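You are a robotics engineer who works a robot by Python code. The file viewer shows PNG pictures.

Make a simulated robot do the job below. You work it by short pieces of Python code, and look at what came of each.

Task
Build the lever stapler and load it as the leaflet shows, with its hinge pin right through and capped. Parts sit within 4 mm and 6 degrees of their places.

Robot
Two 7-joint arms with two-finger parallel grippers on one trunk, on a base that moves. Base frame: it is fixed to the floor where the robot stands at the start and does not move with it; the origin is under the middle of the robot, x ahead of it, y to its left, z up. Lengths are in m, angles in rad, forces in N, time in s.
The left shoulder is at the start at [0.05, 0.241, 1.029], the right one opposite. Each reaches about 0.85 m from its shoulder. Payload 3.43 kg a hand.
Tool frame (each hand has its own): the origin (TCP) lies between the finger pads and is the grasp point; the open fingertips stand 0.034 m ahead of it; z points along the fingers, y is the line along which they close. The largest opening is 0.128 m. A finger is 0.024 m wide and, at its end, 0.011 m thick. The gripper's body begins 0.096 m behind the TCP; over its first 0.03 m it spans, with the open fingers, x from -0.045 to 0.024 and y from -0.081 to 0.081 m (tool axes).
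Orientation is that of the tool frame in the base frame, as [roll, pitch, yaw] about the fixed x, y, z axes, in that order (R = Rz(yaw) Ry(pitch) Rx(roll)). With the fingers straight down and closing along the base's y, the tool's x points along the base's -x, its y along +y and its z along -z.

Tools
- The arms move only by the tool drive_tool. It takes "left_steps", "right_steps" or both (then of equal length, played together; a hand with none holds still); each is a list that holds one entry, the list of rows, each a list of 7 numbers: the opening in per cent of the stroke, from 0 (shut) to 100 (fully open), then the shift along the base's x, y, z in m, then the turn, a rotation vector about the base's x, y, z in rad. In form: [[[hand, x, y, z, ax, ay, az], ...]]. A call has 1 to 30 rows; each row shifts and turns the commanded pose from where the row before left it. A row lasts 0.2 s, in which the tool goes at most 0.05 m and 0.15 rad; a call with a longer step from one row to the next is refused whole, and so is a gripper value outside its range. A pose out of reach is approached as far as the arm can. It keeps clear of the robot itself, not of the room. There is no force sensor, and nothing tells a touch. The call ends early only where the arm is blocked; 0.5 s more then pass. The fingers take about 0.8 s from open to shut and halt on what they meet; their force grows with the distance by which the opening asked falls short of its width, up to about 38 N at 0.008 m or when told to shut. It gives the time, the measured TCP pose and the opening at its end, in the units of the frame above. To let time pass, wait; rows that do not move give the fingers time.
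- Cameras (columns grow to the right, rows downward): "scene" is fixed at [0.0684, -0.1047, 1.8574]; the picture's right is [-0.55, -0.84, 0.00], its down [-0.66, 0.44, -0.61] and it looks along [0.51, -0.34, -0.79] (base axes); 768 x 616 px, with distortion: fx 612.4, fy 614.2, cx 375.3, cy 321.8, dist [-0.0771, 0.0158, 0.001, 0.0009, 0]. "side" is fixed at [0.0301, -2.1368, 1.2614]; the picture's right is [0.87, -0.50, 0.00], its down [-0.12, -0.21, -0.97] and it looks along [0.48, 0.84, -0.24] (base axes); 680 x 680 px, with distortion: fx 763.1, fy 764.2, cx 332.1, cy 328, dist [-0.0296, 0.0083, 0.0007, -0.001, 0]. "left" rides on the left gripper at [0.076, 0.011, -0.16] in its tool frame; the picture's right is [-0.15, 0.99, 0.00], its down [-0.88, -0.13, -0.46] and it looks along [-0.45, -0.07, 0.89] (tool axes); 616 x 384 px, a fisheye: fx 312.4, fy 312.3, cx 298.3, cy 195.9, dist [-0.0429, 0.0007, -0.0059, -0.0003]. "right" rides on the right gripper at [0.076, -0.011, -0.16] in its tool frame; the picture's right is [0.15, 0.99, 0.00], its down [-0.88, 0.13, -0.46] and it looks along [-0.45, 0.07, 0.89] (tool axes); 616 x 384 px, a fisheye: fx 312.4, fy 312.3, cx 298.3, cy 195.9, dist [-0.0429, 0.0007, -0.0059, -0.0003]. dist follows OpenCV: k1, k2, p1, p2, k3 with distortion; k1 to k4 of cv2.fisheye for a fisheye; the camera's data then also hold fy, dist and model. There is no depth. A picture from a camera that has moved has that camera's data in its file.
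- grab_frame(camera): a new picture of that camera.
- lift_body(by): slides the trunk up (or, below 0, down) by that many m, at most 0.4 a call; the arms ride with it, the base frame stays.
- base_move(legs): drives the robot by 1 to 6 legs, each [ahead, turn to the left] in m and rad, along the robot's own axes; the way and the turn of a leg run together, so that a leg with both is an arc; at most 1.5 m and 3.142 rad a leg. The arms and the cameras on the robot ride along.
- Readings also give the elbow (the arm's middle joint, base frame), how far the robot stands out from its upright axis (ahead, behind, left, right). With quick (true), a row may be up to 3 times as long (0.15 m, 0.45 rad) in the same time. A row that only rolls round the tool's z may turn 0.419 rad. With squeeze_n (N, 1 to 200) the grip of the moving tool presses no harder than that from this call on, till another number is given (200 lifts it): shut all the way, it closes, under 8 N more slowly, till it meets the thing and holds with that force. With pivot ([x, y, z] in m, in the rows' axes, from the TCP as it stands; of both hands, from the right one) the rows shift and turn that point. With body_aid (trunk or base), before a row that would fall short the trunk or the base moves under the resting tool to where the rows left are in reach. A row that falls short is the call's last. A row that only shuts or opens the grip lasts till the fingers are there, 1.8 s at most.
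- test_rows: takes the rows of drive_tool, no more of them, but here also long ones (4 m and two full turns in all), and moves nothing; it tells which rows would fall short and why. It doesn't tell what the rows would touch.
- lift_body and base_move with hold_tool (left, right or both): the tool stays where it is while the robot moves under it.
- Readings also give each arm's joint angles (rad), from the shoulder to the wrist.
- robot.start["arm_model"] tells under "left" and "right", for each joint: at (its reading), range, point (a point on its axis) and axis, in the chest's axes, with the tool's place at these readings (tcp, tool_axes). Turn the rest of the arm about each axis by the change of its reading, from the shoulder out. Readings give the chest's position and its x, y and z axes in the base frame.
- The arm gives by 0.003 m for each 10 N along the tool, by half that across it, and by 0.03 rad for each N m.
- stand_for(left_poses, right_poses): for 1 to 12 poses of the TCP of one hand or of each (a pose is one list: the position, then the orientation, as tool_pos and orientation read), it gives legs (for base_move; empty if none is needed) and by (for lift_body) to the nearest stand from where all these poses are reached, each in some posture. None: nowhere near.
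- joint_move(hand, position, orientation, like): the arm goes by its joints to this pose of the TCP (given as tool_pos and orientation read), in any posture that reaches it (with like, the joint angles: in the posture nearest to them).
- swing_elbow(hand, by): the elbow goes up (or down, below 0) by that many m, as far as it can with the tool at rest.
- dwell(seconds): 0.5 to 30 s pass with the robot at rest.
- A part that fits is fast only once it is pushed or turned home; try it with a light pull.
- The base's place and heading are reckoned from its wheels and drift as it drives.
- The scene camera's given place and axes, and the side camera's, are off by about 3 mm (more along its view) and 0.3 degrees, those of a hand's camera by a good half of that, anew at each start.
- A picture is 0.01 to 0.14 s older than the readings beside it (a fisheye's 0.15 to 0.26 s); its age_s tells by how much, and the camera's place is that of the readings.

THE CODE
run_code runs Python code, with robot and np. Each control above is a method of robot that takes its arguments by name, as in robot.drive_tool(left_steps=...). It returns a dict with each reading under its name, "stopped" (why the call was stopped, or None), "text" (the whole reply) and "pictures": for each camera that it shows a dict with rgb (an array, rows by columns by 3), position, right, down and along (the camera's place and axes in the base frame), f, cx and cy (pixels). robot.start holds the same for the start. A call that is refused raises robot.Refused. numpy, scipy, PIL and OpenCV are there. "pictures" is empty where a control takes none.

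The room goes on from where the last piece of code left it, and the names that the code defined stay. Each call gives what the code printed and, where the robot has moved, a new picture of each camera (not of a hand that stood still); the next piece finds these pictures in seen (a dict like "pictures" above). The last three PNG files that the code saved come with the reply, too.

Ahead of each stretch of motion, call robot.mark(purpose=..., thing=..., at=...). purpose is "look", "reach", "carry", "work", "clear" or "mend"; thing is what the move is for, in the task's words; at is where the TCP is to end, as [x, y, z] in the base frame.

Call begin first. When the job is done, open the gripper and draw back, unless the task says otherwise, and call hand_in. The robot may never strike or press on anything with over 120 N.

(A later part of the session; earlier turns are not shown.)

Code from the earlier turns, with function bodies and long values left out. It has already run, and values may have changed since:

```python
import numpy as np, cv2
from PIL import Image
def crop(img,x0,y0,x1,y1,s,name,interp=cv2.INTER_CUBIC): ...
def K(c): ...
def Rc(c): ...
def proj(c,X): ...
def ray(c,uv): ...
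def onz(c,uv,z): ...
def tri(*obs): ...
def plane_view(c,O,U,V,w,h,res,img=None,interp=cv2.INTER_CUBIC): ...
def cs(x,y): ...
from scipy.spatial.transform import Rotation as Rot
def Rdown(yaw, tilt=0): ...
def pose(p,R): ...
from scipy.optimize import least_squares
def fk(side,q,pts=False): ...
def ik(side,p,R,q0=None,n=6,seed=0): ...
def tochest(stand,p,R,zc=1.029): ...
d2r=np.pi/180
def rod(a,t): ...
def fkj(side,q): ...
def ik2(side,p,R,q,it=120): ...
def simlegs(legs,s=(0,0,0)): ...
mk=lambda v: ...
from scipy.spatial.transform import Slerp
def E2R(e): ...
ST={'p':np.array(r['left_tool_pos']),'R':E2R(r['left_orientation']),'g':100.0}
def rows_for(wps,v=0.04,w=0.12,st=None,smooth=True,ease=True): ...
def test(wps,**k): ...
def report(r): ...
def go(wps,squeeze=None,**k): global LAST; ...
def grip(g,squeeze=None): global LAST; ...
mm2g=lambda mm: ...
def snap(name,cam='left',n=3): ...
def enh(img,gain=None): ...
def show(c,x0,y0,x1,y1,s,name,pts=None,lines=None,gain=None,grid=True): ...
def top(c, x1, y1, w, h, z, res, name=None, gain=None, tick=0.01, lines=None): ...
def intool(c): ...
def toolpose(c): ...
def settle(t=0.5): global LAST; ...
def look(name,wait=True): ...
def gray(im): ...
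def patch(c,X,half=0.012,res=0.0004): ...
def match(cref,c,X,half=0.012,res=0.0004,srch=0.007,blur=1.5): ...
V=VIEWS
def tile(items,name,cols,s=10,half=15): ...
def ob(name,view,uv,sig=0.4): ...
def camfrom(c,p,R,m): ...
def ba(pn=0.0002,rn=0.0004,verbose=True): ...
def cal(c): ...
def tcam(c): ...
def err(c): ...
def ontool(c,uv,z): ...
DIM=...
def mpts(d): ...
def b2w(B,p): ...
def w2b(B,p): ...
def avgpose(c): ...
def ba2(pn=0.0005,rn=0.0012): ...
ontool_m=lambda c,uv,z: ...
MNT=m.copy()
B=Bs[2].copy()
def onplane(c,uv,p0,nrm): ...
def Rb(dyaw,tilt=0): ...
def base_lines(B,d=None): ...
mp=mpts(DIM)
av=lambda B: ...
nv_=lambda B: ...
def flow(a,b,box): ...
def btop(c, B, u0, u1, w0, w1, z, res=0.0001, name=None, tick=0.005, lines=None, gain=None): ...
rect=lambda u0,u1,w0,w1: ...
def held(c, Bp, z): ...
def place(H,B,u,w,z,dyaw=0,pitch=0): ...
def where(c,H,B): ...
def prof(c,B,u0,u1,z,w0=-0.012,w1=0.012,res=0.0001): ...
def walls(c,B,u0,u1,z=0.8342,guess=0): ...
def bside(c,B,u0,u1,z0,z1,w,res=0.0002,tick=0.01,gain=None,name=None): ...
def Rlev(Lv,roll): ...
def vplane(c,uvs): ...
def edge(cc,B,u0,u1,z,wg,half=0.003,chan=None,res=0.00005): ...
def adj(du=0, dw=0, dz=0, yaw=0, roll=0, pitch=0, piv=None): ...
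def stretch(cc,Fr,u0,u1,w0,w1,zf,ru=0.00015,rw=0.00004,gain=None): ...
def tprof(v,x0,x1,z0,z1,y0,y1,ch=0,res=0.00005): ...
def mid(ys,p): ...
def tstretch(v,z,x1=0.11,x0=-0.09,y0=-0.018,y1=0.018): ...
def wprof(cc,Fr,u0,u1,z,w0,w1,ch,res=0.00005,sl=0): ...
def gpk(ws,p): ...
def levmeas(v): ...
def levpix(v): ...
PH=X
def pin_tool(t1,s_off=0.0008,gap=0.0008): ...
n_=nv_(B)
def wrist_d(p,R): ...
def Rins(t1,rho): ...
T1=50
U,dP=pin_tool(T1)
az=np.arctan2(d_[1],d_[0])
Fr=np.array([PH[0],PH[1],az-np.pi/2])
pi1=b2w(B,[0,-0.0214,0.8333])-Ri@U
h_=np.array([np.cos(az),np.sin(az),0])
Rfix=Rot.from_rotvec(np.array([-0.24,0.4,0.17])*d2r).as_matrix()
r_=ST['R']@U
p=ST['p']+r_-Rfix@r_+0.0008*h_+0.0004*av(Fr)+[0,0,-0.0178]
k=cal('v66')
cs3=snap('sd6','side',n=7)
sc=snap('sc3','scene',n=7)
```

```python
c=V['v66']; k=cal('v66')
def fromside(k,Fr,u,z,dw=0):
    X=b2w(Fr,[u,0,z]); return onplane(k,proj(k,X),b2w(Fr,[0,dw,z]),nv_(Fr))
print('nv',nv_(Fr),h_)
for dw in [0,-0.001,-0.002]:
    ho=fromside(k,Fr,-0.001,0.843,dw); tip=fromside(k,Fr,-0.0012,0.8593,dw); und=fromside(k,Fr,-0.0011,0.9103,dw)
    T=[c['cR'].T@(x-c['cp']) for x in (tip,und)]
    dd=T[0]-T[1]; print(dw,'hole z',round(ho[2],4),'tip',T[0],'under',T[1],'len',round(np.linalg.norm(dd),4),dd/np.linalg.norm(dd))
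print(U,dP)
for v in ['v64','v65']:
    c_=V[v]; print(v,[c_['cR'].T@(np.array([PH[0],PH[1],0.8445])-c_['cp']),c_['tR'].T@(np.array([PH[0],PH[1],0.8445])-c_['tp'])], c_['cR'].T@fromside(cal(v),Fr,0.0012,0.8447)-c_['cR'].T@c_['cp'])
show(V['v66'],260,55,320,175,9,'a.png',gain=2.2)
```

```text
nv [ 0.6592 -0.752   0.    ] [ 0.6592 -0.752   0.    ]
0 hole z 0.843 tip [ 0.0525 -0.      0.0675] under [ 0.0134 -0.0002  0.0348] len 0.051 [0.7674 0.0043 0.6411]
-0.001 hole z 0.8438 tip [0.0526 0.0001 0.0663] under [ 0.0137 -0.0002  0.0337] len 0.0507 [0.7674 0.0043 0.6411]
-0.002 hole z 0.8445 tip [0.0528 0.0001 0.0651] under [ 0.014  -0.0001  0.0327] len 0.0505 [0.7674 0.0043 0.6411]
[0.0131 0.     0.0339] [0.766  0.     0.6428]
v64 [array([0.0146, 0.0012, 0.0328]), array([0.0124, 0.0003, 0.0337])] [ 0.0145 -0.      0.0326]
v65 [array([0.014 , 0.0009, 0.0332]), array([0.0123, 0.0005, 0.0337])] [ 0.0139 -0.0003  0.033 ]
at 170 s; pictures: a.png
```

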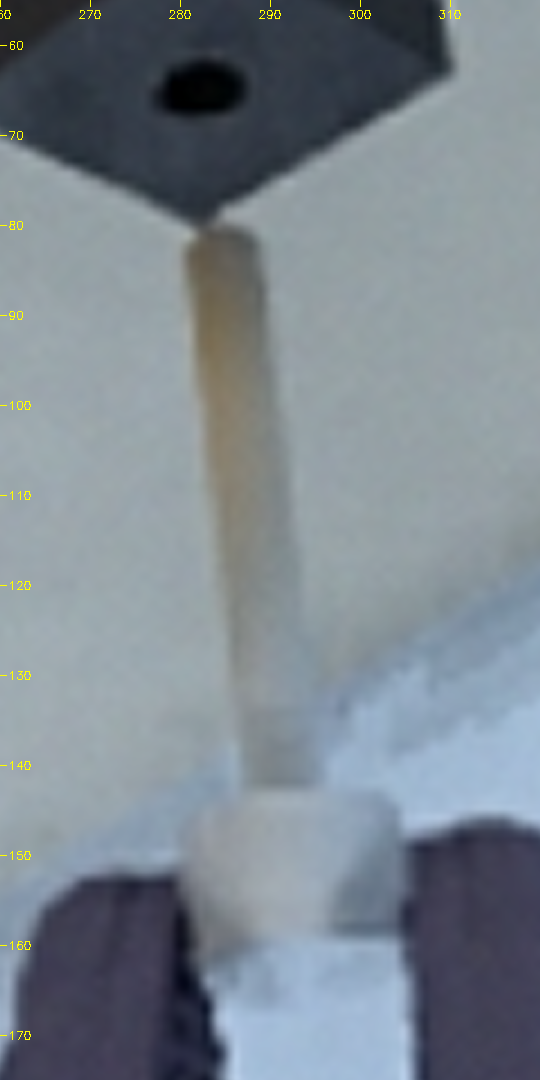

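```python
TIP=np.array([0.0527,0.0001,0.0657]); dP=np.array([0.7674,0.0043,0.6411]); dP/=np.linalg.norm(dP); UND=TIP-0.0506*dP
def align(R,d,t):
    a=R@d; ax=np.cross(a,t); return Rot.from_rotvec(ax/np.linalg.norm(ax)*np.arctan2(np.linalg.norm(ax),a@t)).as_matrix()@R
Ri=align(Rins(T1,15),dP,n_)
ERR=np.array([-0.001,0.0015,0.0015])
ph=b2w(B,[0.0003,-0.0214-0.0065,0.8333])-Ri@TIP-ERR
Rm=Slerp([0,1],Rot.from_matrix([ST['R'],Ri]))([0.55]).as_matrix()[0]
wps=[(0.5*(ST['p']+ph)*[1,1,0]+[0,0,0.945],Rm,None),(ph+[0,0,0.04]-0.002*n_,Ri,None),(ph,Ri,None)]
rows,_=rows_for(wps,v=0.025,w=0.14)
p=ST['p'].copy(); R=ST['R'].copy()
for r in rows:
    p=p+r[1:4]; R=Rot.from_rotvec(r[4:]).as_matrix()@R
    print(np.round(w2b(B,p+R@TIP),3),np.round(w2b(B,p+R@[-0.012,0,0.034]),3),round(wrist_d(p,R),3))
print(len(rows),robot.test_rows(left_steps=[rows[:30]])['text'])
```

```text
[-0.163  0.148  0.859] [-0.144  0.151  0.928] 0.478
[-0.161  0.138  0.859] [-0.135  0.136  0.926] 0.464
[-0.158  0.129  0.859] [-0.127  0.121  0.924] 0.449
[-0.155  0.121  0.861] [-0.119  0.107  0.922] 0.433
[-0.151  0.112  0.863] [-0.111  0.092  0.92 ] 0.416
[-0.146  0.105  0.865] [-0.104  0.078  0.918] 0.399
[-0.141  0.097  0.869] [-0.097  0.065  0.916] 0.382
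[-0.135  0.09   0.873] [-0.09   0.051  0.914] 0.364
[-0.128  0.083  0.877] [-0.084  0.038  0.913] 0.346
[-0.12   0.075  0.882] [-0.077  0.025  0.911] 0.329
[-0.111  0.066  0.884] [-0.07   0.012  0.907] 0.31
[-0.099  0.056  0.883] [-0.062 -0.003  0.9  ] 0.293
[-0.087  0.045  0.882] [-0.054 -0.018  0.893] 0.277
[-0.073  0.034  0.88 ] [-0.045 -0.033  0.885] 0.264
[-0.059  0.022  0.879] [-0.037 -0.047  0.879] 0.254
[-0.044  0.009  0.877] [-0.028 -0.061  0.872] 0.249
[-0.028 -0.004  0.876] [-0.019 -0.075  0.866] 0.248
[-0.012 -0.017  0.873] [-0.01  -0.088  0.859] 0.252
[-0.    -0.026  0.864] [-0.004 -0.096  0.847] 0.259
[ 0.002 -0.028  0.844] [-0.002 -0.098  0.827] 0.268
[ 0.002 -0.028  0.832] [-0.002 -0.098  0.815] 0.274
21 every row is in reach
at 170 s; pictures: scene, side
```

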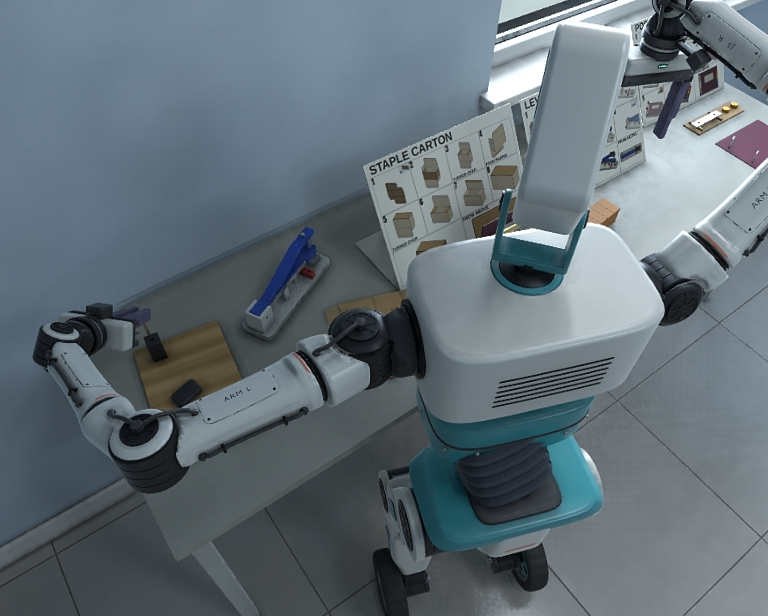

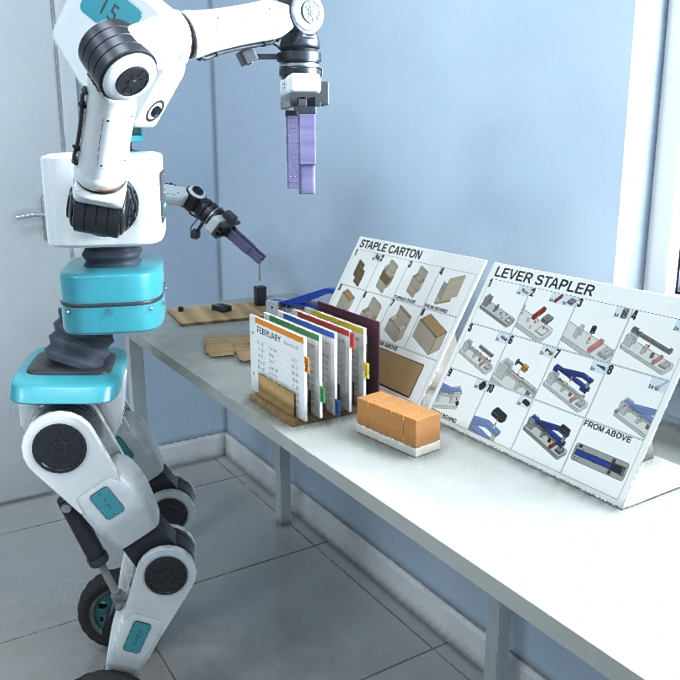

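```python
wps=[(0.5*(ST['p']+ph)*[1,1,0]+[0,0,0.948],Rm,None),(ph+[0,0,0.042]-0.012*n_,Ri,None),(ph+[0,0,0.004]-0.010*n_,Ri,None),(ph,Ri,None)]
go(wps,v=0.015,w=0.13)
c=look('v67'); k=cal('v67')
show(c,0,0,616,384,2,'a.png')
show(c,230,10,350,170,7,'b.png')
cs3=snap('sd7','side',n=9); show(cs3,235,280,295,325,20,'c.png')
print('tip',w2b(B,c['cp']+c['cR']@TIP),'dir',w2b([0,0,B[2]],c['cR']@dP))
```

```text
t 175.8 stop None p [ 0.793  -0.4133  0.8491] err mm [-0.2  2.9  1.3] rot deg [-0.09  0.21 -0.21] open 0.0146 q [1.6, 0.724, -2.147, 2.342, 0.976, -1.871, -0.679] el [0.7946, -0.2745, 1.1489]
v67 cam-tool [ 0.793  -0.415   0.8487] err mm [-0.3  1.2  0.9] rot [-0.09  0.2  -0.07] open 0.0146
tip [ 0.001  -0.0274  0.8323] dir [ 0.0012  1.     -0.0039]
at 176 s; pictures: scene, left, side, a.png, b.png, c.png
```

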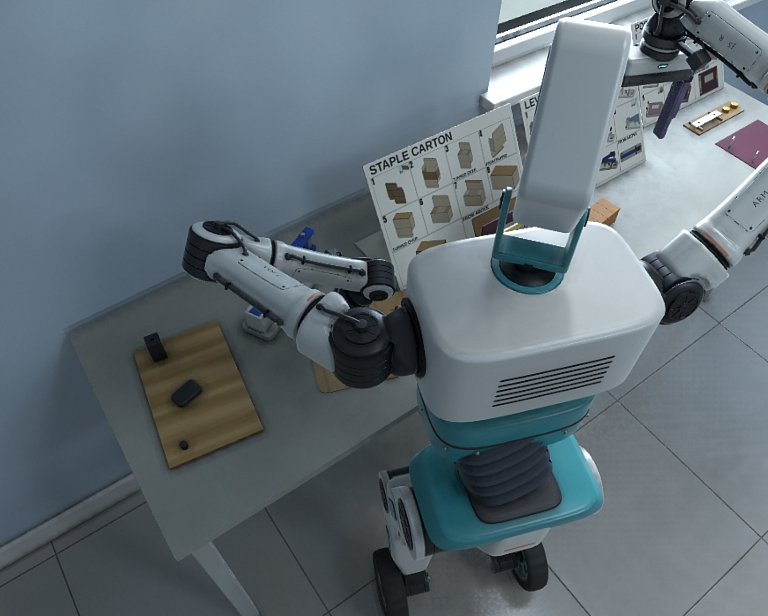

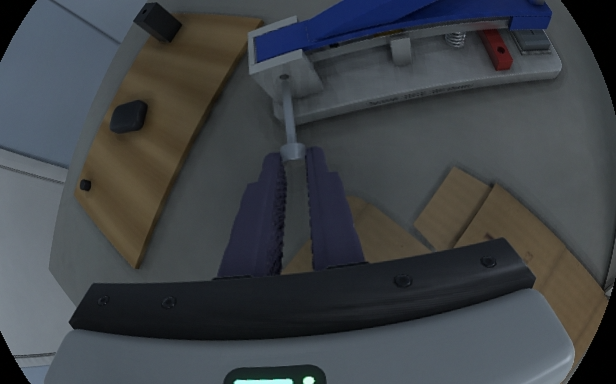

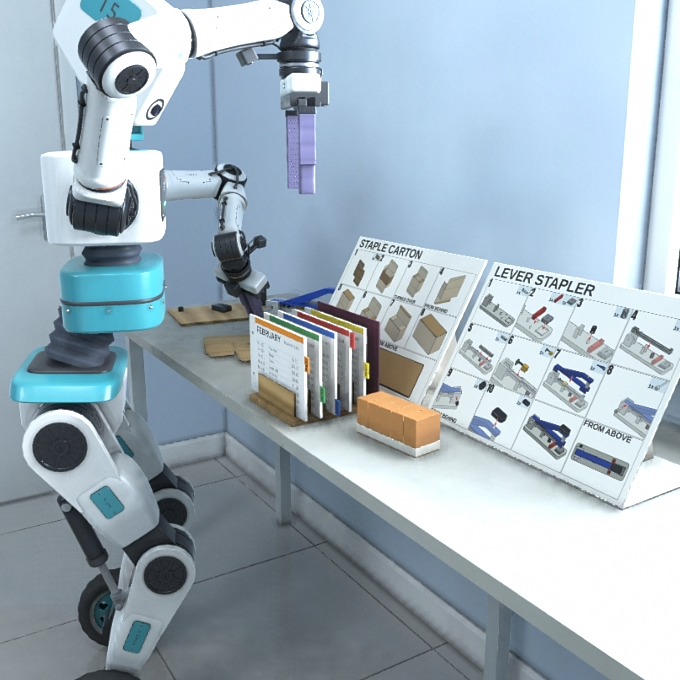

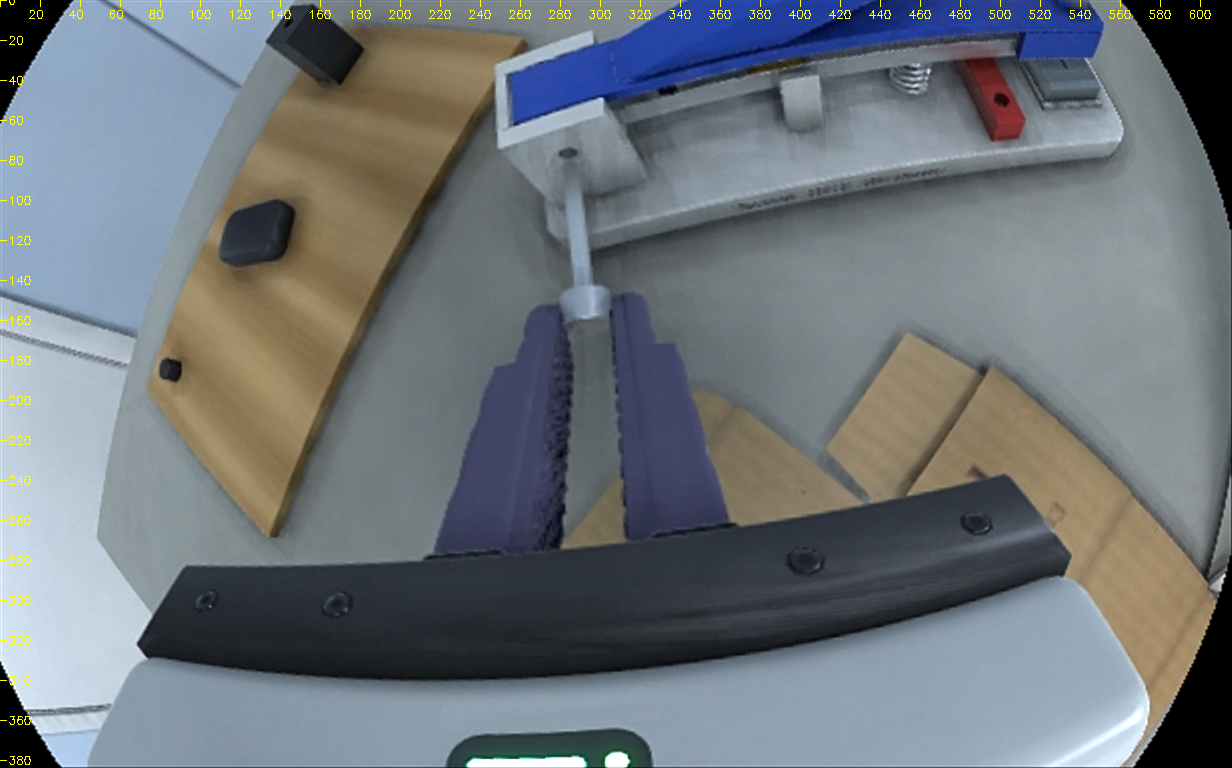

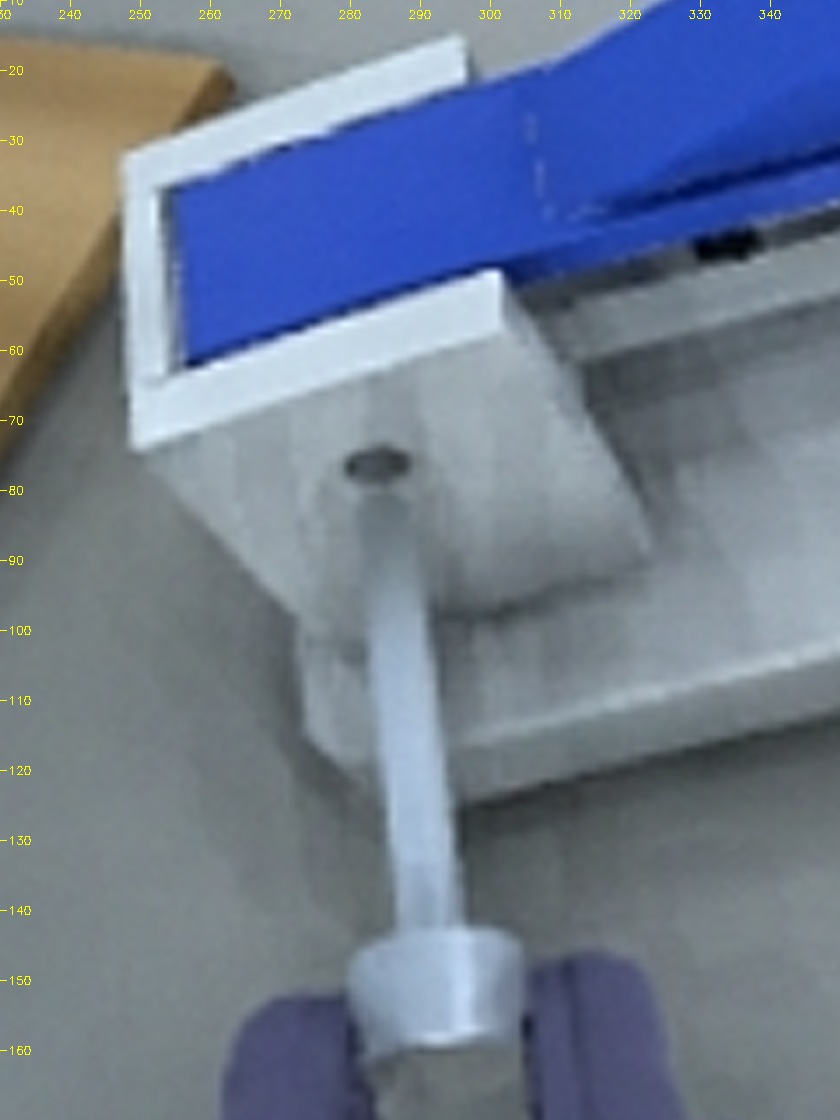

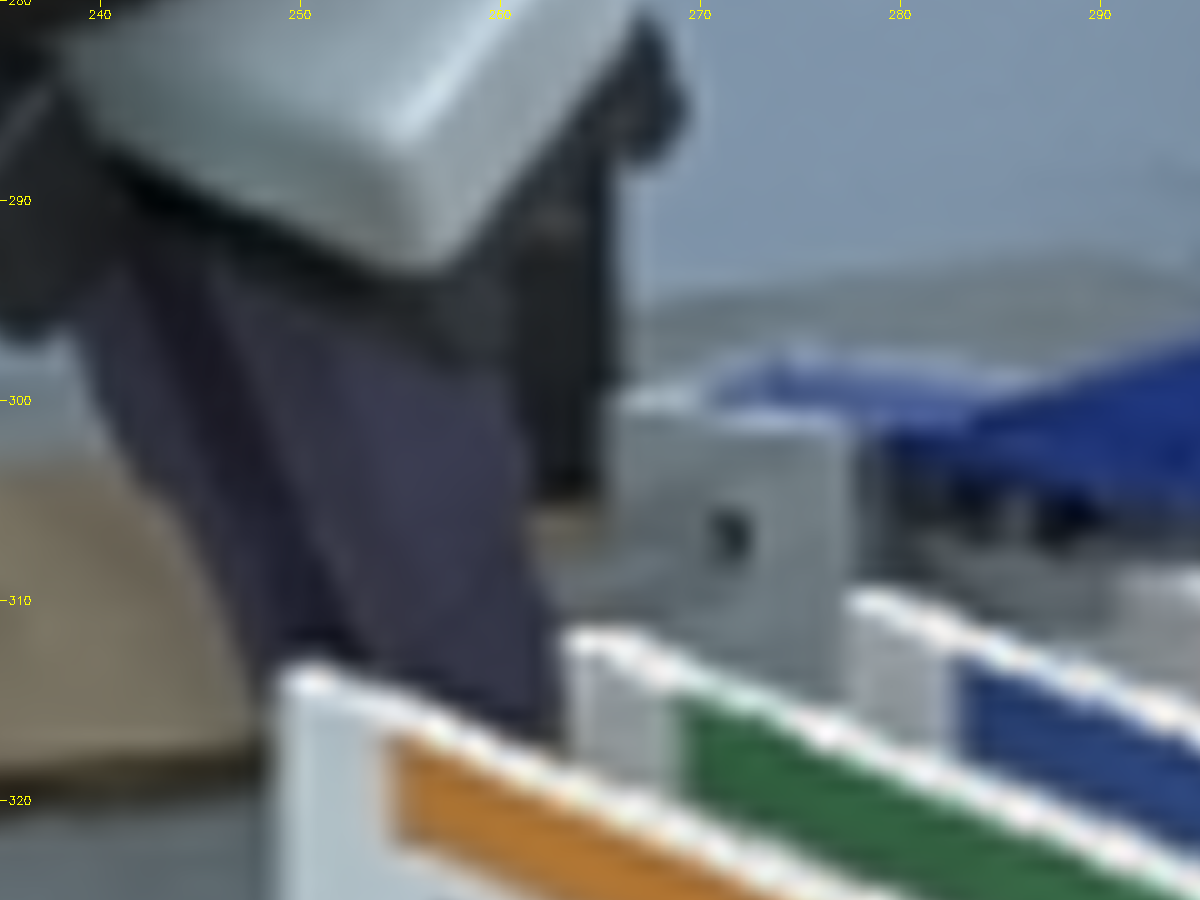

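```python
d=DIM
MP={'nRt':(d['uR'],-d['wo'],d['zc']),'nFt':(d['uF'],-d['wo'],d['zc']),'nFi':(d['uF'],-d['wi'],d['zc']),'fRt':(d['uR'],d['wo'],d['zc']),'fFt':(d['uF'],d['wo'],d['zc']),'hole':(0,-d['wo'],d['zp']),'nFb':(d['uF'],-d['wo'],d['zt'])}
O67={'nRt':(248.6,74.3),'nFt':(302,57.7),'nFi':(301.3,48),'fRt':(247.2,32.2),'fFt':(296,14.7),'hole':(284,76.3),'nFb':(323,90.3)}
k=cal('v67')
for n,uv in O67.items(): print(n,np.round(proj(k,b2w(B,MP[n]))[0]-uv,2))
print(mp if not callable(mp) else '')
show(k,230,5,350,135,8,'a.png',lines=base_lines(B)+[b2w(B,[(0.0036*np.cos(t),-d['wo'],d['zp']+0.0036*np.sin(t)) for t in np.linspace(0,2*np.pi,13)])])
show(k,440,10,570,100,9,'b.png',lines=base_lines(B))
bside(k,B,-0.025,0.025,0.79,0.855,-d['wo'],res=0.00007,tick=0.005,name='c.png')
print(flow('v66','v67',(283,140,304,160)))
```

```text
Traceback (most recent call last):
  File "code113", line 4, in <module>
    k=cal('v67')
  File "code25", line 5, in cal
    p,R=toolpose(c); return camfrom(c,p,R,MNT)
        ~~~~~~~~^^^
  File "code17", line 6, in toolpose
    R=Rc(c).T@MR; return c['position']-R@MP,R
                                       ~^~~
ValueError: matmul: Input operand 1 does not have enough dimensions (has 0, gufunc core with signature (n?,k),(k,m?)->(n?,m?) requires 1)
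at 176 s; pictures: none, as the robot has not moved
```

```python
BM=MP
MP=V['v67']['cR'].T@(V['v67']['position']-V['v67']['cp']); print(MP, V['v50']['cR'].T@(V['v50']['position']-V['v50']['cp']))
k=cal('v67')
for n,uv in O67.items(): print(n,np.round(proj(k,b2w(B,BM[n]))[0]-uv,2))
print(mp if not callable(mp) else '')
show(k,230,5,350,135,8,'a.png',lines=base_lines(B)+[b2w(B,[(0.0036*np.cos(t),-d['wo'],d['zp']+0.0036*np.sin(t)) for t in np.linspace(0,2*np.pi,13)])])
show(k,440,10,570,100,9,'b.png',lines=base_lines(B))
bside(k,B,-0.025,0.025,0.79,0.855,-d['wo'],res=0.00007,tick=0.005,name='c.png')
```

```text
[ 0.076   0.0114 -0.1596] [ 0.076   0.0114 -0.1596]
nRt [-1.38 -0.98]
nFt [-1.35 -2.17]
nFi [-2.01 -0.92]
fRt [-1.37 -0.93]
fFt [-2.18 -0.78]
hole [-1.96 -0.99]
nFb [-0.6   0.31]
{'nOF': (np.float64(0.019876324152264178), np.float64(-0.0213725320575842), np.float64(0.8488786821444486)), 'nIF': (np.float64(0.019876324152264178), np.float64(-0.013603047938670598), np.float64(0.8488786821444486)), 'fIF': (np.float64(0.019876324152264178), np.float64(0.013603047938670598), np.float64(0.8488786821444486)), 'fOF': (np.float64(0.019876324152264178), np.float64(0.0213725320575842), np.float64(0.8488786821444486)), 'nOR': (np.float64(-0.019903671566046107), np.float64(-0.0213725320575842), np.float64(0.8488786821444486)), 'fOR': (np.float64(-0.019903671566046107), np.float64(0.0213725320575842), np.float64(0.8488786821444486)), 'hn': (0, np.float64(-0.0213725320575842), np.float64(0.8333051631663033)), 'hf': (0, np.float64(0.013603047938670598), np.float64(0.8333051631663033)), 'hni': (0, np.float64(-0.013603047938670598), np.float64(0.8333051631663033)), 'hfo': (0, np.float64(0.0213725320575842), np.float64(0.8333051631663033)), 'pn': (np.float64(0.169476948260289), -0.022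, np.float64(0.8066984780770649)), 'pf': (np.float64(0.169476948260289), 0.022, np.float64(0.8066984780770649)), 'sp': (np.float64(0.137433019389876), 0, np.float64(0.811862048586896)), 'r0n': (np.float64(0.19520595552129238), np.float64(-0.020347533293423134), np.float64(0.7996663344990588)), 'r0f': (np.float64(0.19520595552129238), np.float64(0.020347533293423134), np.float64(0.7996663344990588)), 'r1n': (np.float64(0.22880062333888695), np.float64(-0.017481097449462003), np.float64(0.7996663344990588)), 'r1f': (np.float64(0.22880062333888695), np.float64(0.017481097449462003), np.float64(0.7996663344990588)), 'nOFb': (np.float64(0.019876324152264178), np.float64(-0.0213725320575842), np.float64(0.7976481229102079))}
at 176 s; pictures: a.png, b.png, c.png
```

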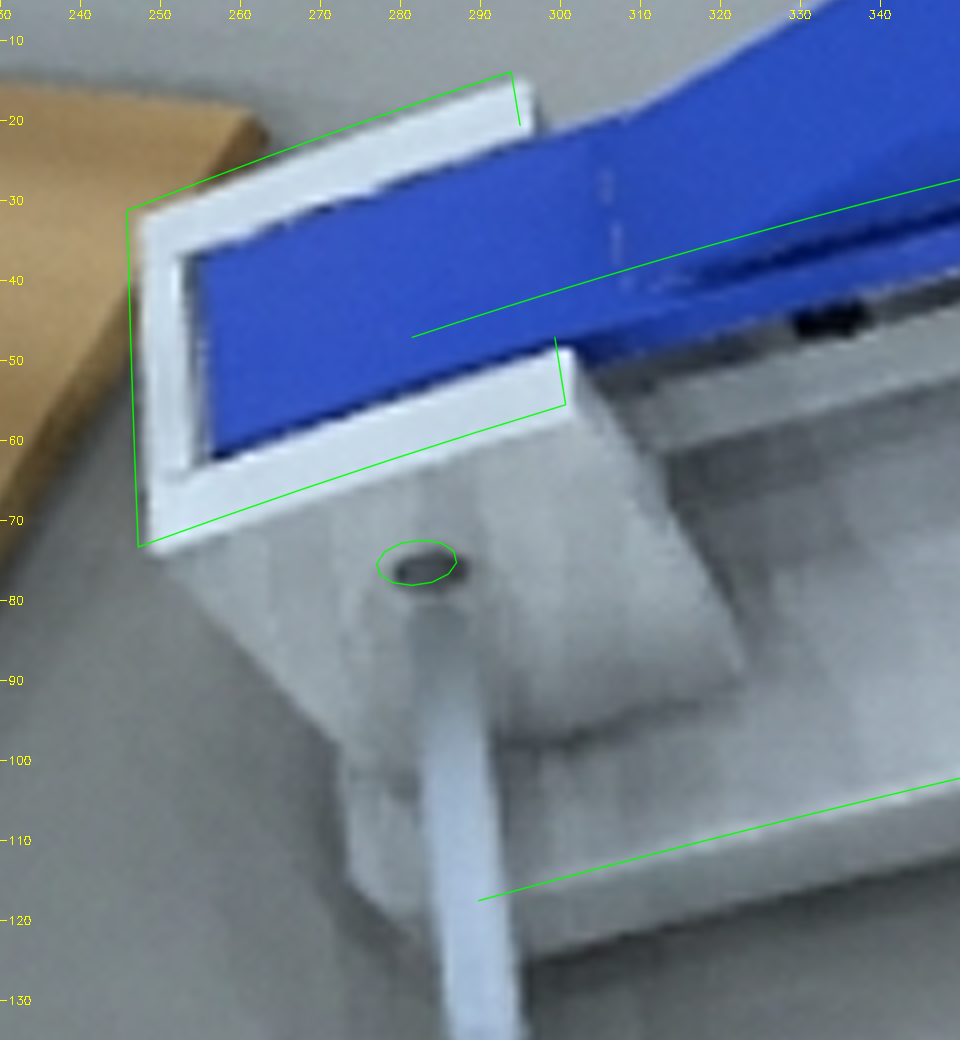

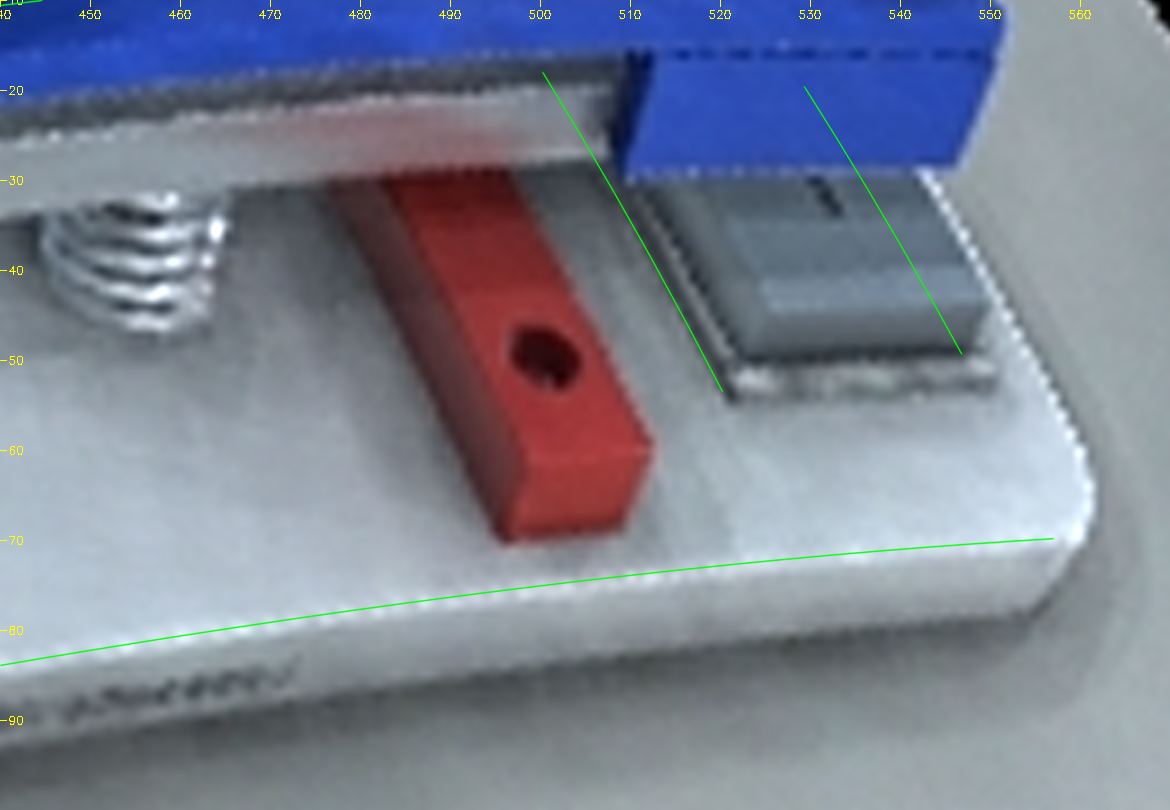

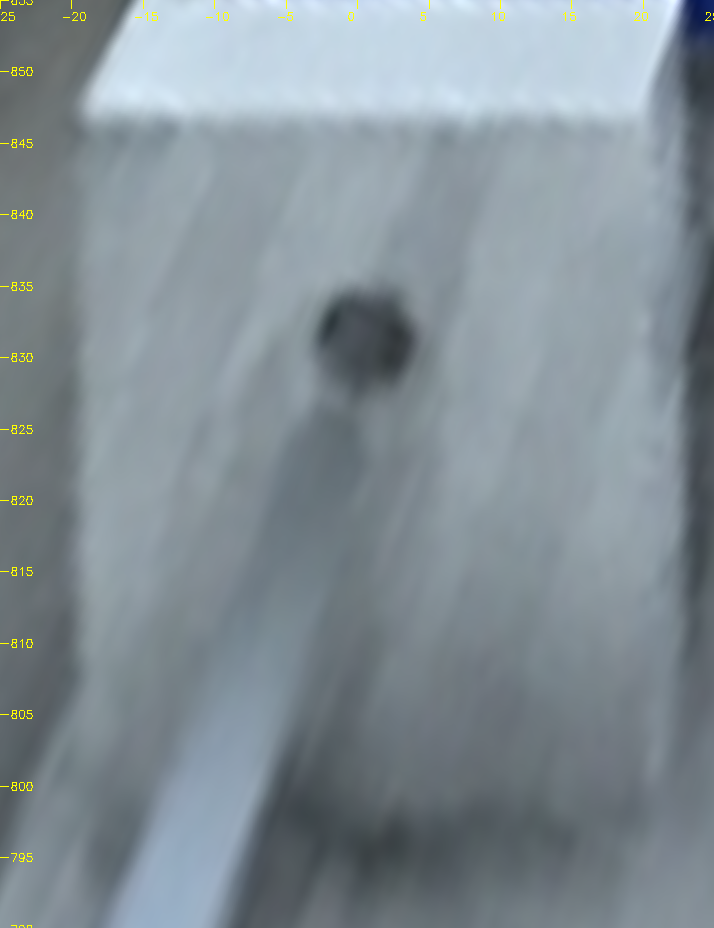

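```python
BM['r0n']=(d['r0'],-d['rw'],d['zr'])
def fitcam(v,obs,sig=None):
    c=V[v]; p0=0.5*(c['cp']+c['tp']); R0=c['cR']
    P=b2w(B,[BM[n] for n in obs]); uv=np.array(list(obs.values())); sg=np.array([(sig or {}).get(n,0.4) for n in obs])[:,None]
    def f(x):
        k=camfrom(c,p0+x[:3],Rot.from_rotvec(x[3:]).as_matrix()@R0,MNT)
        return np.r_[((proj(k,P)-uv)/sg).ravel(),x[:3]/0.0012,x[3:]/0.002]
    s=least_squares(f,np.zeros(6),x_scale=0.001); p=p0+s.x[:3]; R=Rot.from_rotvec(s.x[3:]).as_matrix()@R0
    print('shift mm',np.round(s.x[:3]*1e3,2),'rot',np.round(s.x[3:]/d2r,2),'res',np.round(s.fun[:-6].reshape(-1,2)*sg,1).tolist())
    return p,R
O67['r0n']=(521,54.5)
p,R=fitcam('v67',O67,{'nFb':1.0,'nFt':0.6,'r0n':0.7,'hole':0.25})
print('tip',np.round(w2b(B,p+R@TIP)*1e3,2),'dir',w2b([0,0,B[2]],R@dP))
a=V['sd7']['f32']; b=V['sd6']['f32']
def nrm(im): 
    g=im.mean(2); return g/g[300:303,281:292].mean()
np.set_printoptions(linewidth=200)
print(np.round(a.mean(2)[303:313,261:276]).astype(int)); print(np.round(b.mean(2)[303:313,261:276]).astype(int))
im=np.hstack([cv2.resize(np.clip((x[298:314,258:280]-40)*2.2,0,255).astype(np.uint8),None,fx=28,fy=28,interpolation=cv2.INTER_CUBIC) for x in (a,b)]); Image.fromarray(im).save('a.png')
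```

```text
shift mm [0.1  0.49 0.52] rot [-0.01  0.01  0.  ] res [[0.4, 0.0], [0.6, -1.1], [-0.1, 0.2], [0.2, -0.1], [-0.5, 0.1], [-0.2, 0.0], [1.0, 1.3], [0.3, 0.2]]
tip [  0.02 -26.63 833.11] dir [ 0.0012  1.     -0.0041]
[[ 73  40  35  34  73 126 132 133 133 131 127 127 128 127 134]
 [ 70  40  24  25  64 122 131 125 123 123 126 132 137 135 138]
 [ 67  52  47  54  74 113 120 114 114 116 122 133 143 139 138]
 [ 76  98 100  93  92 109 111 112 114 112  73  78 133 139 138]
 [ 72  96 101 100  99 108 110 110 111 111  78  56 133 139 135]
 [ 66  99 109 110 111 118 125 123 116 109  89  90 133 133 131]
 [ 67  91 117 121 123 123 120 114 114 113 114 119 132 132 134]
 [ 65  74 110 116 112 107 107 110 115 113 118 129 136 133 134]
 [ 65  62  88 122 120 125 118 110 123 129 132 136 136 132 133]
 [ 66  67 139 254 255 255 229 163 134 126 129 132 130 127 128]]
[[ 34  34  33  34  80 145 151 150 150 150 151 151 152 151 153]
 [ 25  26  24  27  73 141 152 150 152 150 152 151 152 153 152]
 [ 39  43  45  56  86 140 151 150 152 154 151 152 155 153 153]
 [ 93  95  99  96 107 140 151 150 152 145  86  93 155 155 153]
 [ 97  99 102 103 114 143 150 150 151 140  65  56 154 154 153]
 [ 98 102 106 107 117 143 151 151 153 152 108 106 154 153 153]
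 [ 98  99 104 106 115 140 150 150 151 153 151 153 155 151 152]
 [101 101 100 101 109 137 146 148 149 150 150 152 152 151 151]
 [103 100 101 115 123 146 147 142 147 150 152 152 152 152 151]
 [109 108 152 246 255 255 232 177 151 145 148 151 152 151 151]]
at 176 s; pictures: a.png
```

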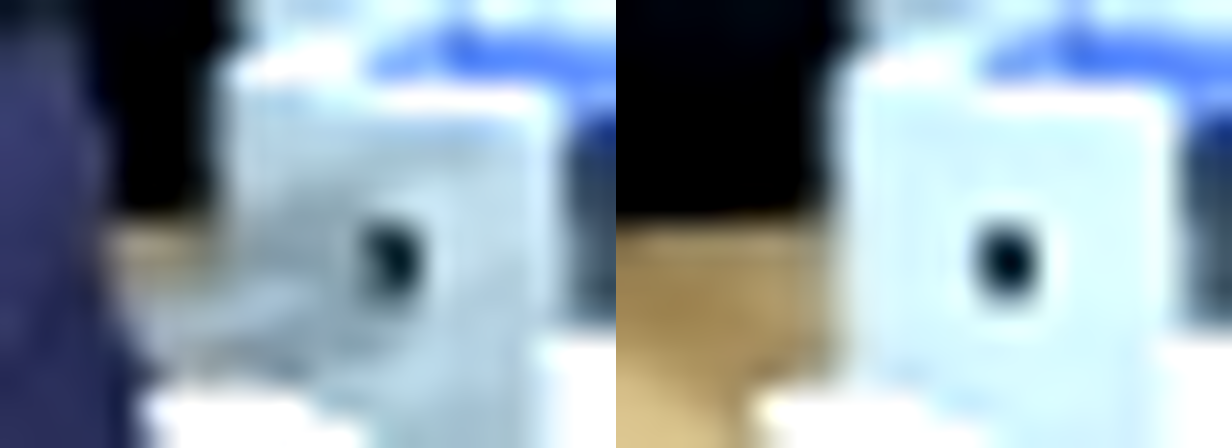

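```python
def track(v0,v1,obs,hw=9):
    out={}
    A=gray(V[v0]['f32']); Bb=gray(V[v1]['f32']); k0,k1=cal(v0),cal(v1)
    for n,uv in obs.items():
        X=b2w(B,BM[n]); g=np.array(uv)+proj(k1,X)[0]-proj(k0,X)[0]
        T=cv2.getRectSubPix(A,(2*hw+1,2*hw+1),tuple(map(float,uv))); S=cv2.getRectSubPix(Bb,(2*hw+13,2*hw+13),tuple(map(float,g)))
        T=cv2.resize(T,None,fx=8,fy=8,interpolation=cv2.INTER_CUBIC); S=cv2.resize(S,None,fx=8,fy=8,interpolation=cv2.INTER_CUBIC)
        r=cv2.matchTemplate(S,T,cv2.TM_CCOEFF_NORMED); _,mx,_,loc=cv2.minMaxLoc(r)
        if mx>0.85: out[n]=tuple(g+np.array(loc)/8-6)
    return out
KEY={n:O67[n] for n in ['nRt','nFt','nFi','fRt','fFt','r0n']}
def pinmeas(v):
    o=track('v67',v,KEY,hw=7)
    # use the v67 fit as the reference for these features
    global BM
    keep=dict(BM); k67=camfrom(V['v67'],P67,R67,MNT)
    for n in o: BM[n]=tuple(w2b(B,onz(k67,KEY[n],keep[n][2])))
    p,R=fitcam(v,o,{n:0.2 for n in o}|{'r0n':0.3}); BM=keep
    print(v,list(o),'tip',np.round(w2b(B,p+R@TIP)*1e3,2),'under',np.round(w2b(B,p+R@UND)*1e3,2))
    return p,R
P67,R67=p,R
robot.mark(purpose='carry',thing='hinge pin',at=list(map(float,ST['p']+0.056*n_)))
pn,Rn=adj(du=0.2,dw=4.0,dz=0.1)
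go([(pn,Rn,None)],v=0.002)
c=look('v68'); pinmeas('v68'); show(c,255,45,320,115,14,'b.png')
cs3=snap('sd8','side',n=9)
im=np.hstack([cv2.resize(np.clip((V[x]['f32'][298:314,258:280]-40)*1.9,0,255).astype(np.uint8),None,fx=28,fy=28,interpolation=cv2.INTER_CUBIC) for x in ('sd8','sd7')]); Image.fromarray(im).save('a.png')
print(np.round(V['sd8']['f32'].mean(2)[303:313,261:276]).astype(int))
```

```text
t 177.1 stop None p [ 0.7974 -0.4121  0.8503] err mm [0.5 2.4 2.4] rot deg [-0.01  0.41 -0.22] open 0.0146 q [1.607, 0.735, -2.149, 2.337, 0.972, -1.866, -0.696] el [0.7919, -0.2718, 1.1497]
v68 cam-tool [ 0.7967 -0.4123  0.8505] err mm [-0.1  2.2  2.6] rot [-0.12  0.21 -0.14] open 0.0146
shift mm [-0.4   0.39 -0.27] rot [ 0.04 -0.01 -0.05] res [[-0.1, -0.2], [-0.1, 0.3], [-0.1, 0.2], [-0.1, -0.0], [0.5, -0.2], [-0.2, -0.2]]
v68 ['nRt', 'nFt', 'nFi', 'fRt', 'fFt', 'r0n'] tip [  0.08 -22.66 833.84] under [ -0.08 -73.26 834.03]
[[ 73  73  40  35  75 129 134 134 126 122 123 125 125 130 132]
 [ 73  65  34  28  66 125 131 123 116 114 114 122 127 138 137]
 [ 71  57  47  52  74 114 120 114 109 112 114 119 125 137 137]
 [ 69  77  90  87  92 108 111 108 112 110 102  95 118 130 136]
 [ 66  70  92  94 101 112 114 115 112 104  93  69 116 124 126]
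 [ 68  71  96 111 118 124 123 118 111 106  97  91 118 128 125]
 [ 69  71  90 118 121 120 115 110 110 109 109 113 118 129 128]
 [ 70  69  74  98 109 109 110 110 115 116 119 126 128 132 130]
 [ 71  68  71 104 119 126 118 115 127 128 130 132 134 131 127]
 [ 72  73 142 252 255 255 229 163 134 125 128 125 126 126 125]]
at 178 s; pictures: scene, left, side, b.png, a.png
```

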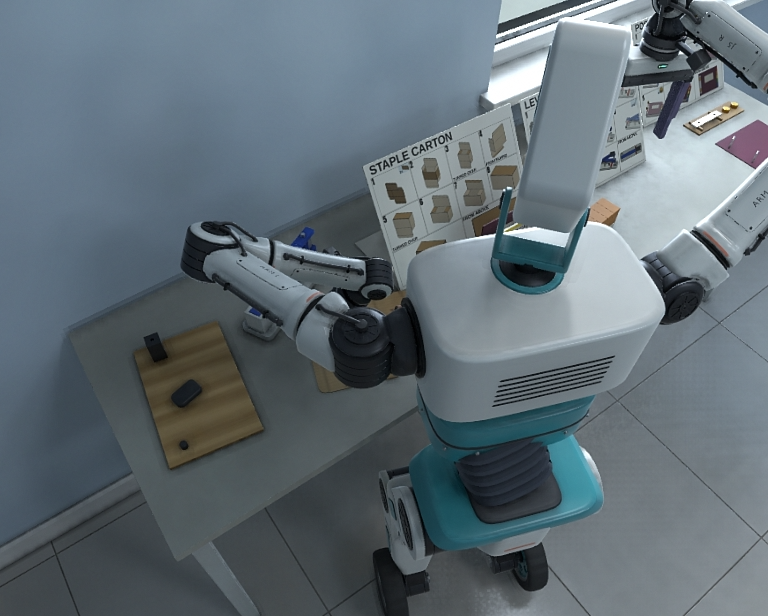

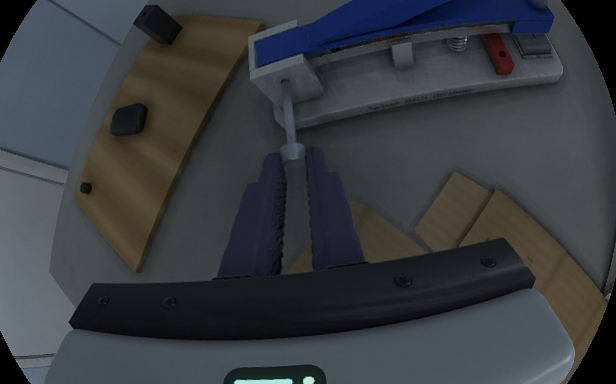

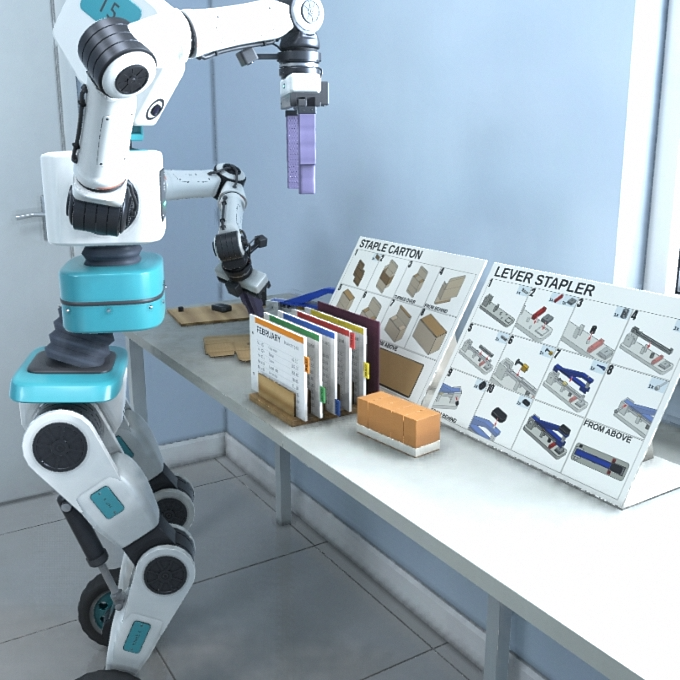

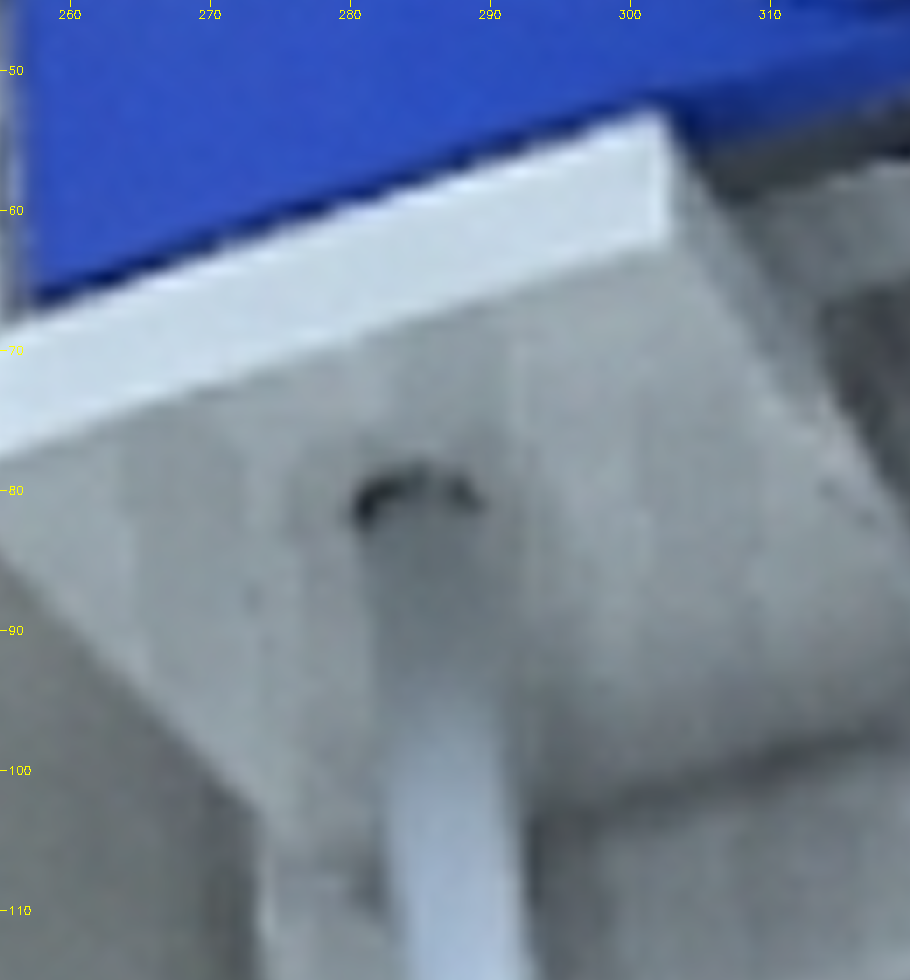

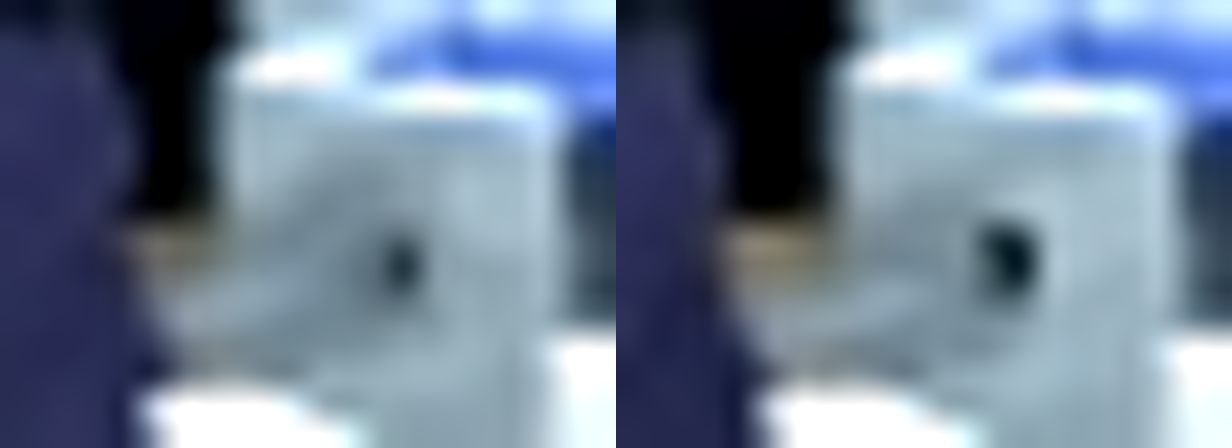

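```python
p1,_=adj(du=0.1,dw=0.5,dz=-0.55); p2=p1+0.0045*n_
go([(p1,None,None),(p2,None,None)],v=0.0009,smooth=False)
c=look('v69'); pinmeas('v69'); show(c,255,45,320,165,9,'b.png')
def basemove(v0,v1):
    # shift of the stapler against the board and carton between two pictures (mm, in the stapler's frame)
    out=[]
    for nm,(u0,u1,w0,w1,z) in {'cheeks':(-0.025,0.025,-0.025,0.025,0.849),'bar':(0.15,0.19,-0.04,-0.012,0.81),'board':(-0.13,-0.04,0.04,0.16,0.7885),'carton':(0.08,0.16,-0.12,-0.05,0.783)}.items():
        a,b=[gray(plane_view(cal(v),b2w(B,[u0,w0,z]),av(B),nv_(B),u1-u0,w1-w0,0.0003,V[v]['f32'])) for v in(v0,v1)]
        try:
            W=np.eye(2,3,dtype=np.float32); cc_,W=cv2.findTransformECC(a,b,W,cv2.MOTION_TRANSLATION,(3,100,1e-6),None,5); out.append((nm,np.round(W[:,2]*0.3,2).tolist(),round(cc_,2)))
        except Exception as e: out.append((nm,None))
    print(out)
basemove('v67','v68'); basemove('v67','v69'); print('head',flow('v67','v69',(283,138,304,160)))
```

```text
t 179.2 stop None p [ 0.8001 -0.4119  0.8499] err mm [-1.2  0.3  2.5] rot deg [-0.2   0.59 -0.1 ] open 0.0146 q [1.614, 0.749, -2.15, 2.33, 0.967, -1.852, -0.716] el [0.79, -0.2693, 1.154]
v69 cam-tool [ 0.8001 -0.4111  0.8516] err mm [-1.2  1.2  4.2] rot [-0.19  0.55 -0.08] open 0.0146
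shift mm [ 0.27  1.5  -0.8 ] rot [ 0.01 -0.1   0.04] res [[0.2, -0.1], [-0.2, 0.4], [0.0, 0.1], [0.1, -0.1], [-0.1, -0.3], [-0.1, -0.1]]
v69 ['nRt', 'nFt', 'nFi', 'fRt', 'fFt', 'r0n'] tip [  0.03 -18.59 833.3 ] under [ -0.   -69.18 833.73]
[('cheeks', [-1.0499999523162842, 1.7599999904632568], 0.99), ('bar', [-0.05000000074505806, 1.4800000190734863], 0.99), ('board', [-0.7099999785423279, 6.21999979019165], 0.92), ('carton', [-0.46000000834465027, 0.9700000286102295], 0.97)]
[('cheeks', [-1.25, 2.069999933242798], 0.98), ('bar', [0.9200000166893005, 1.1699999570846558], 0.99), ('board', [-1.149999976158142, 9.289999961853027], 0.83), ('carton', [0.12999999523162842, 0.15000000596046448], 0.91)]
head (array([0.04, 0.11], dtype=float32), 0.988)
at 180 s; pictures: scene, left, side, b.png
```

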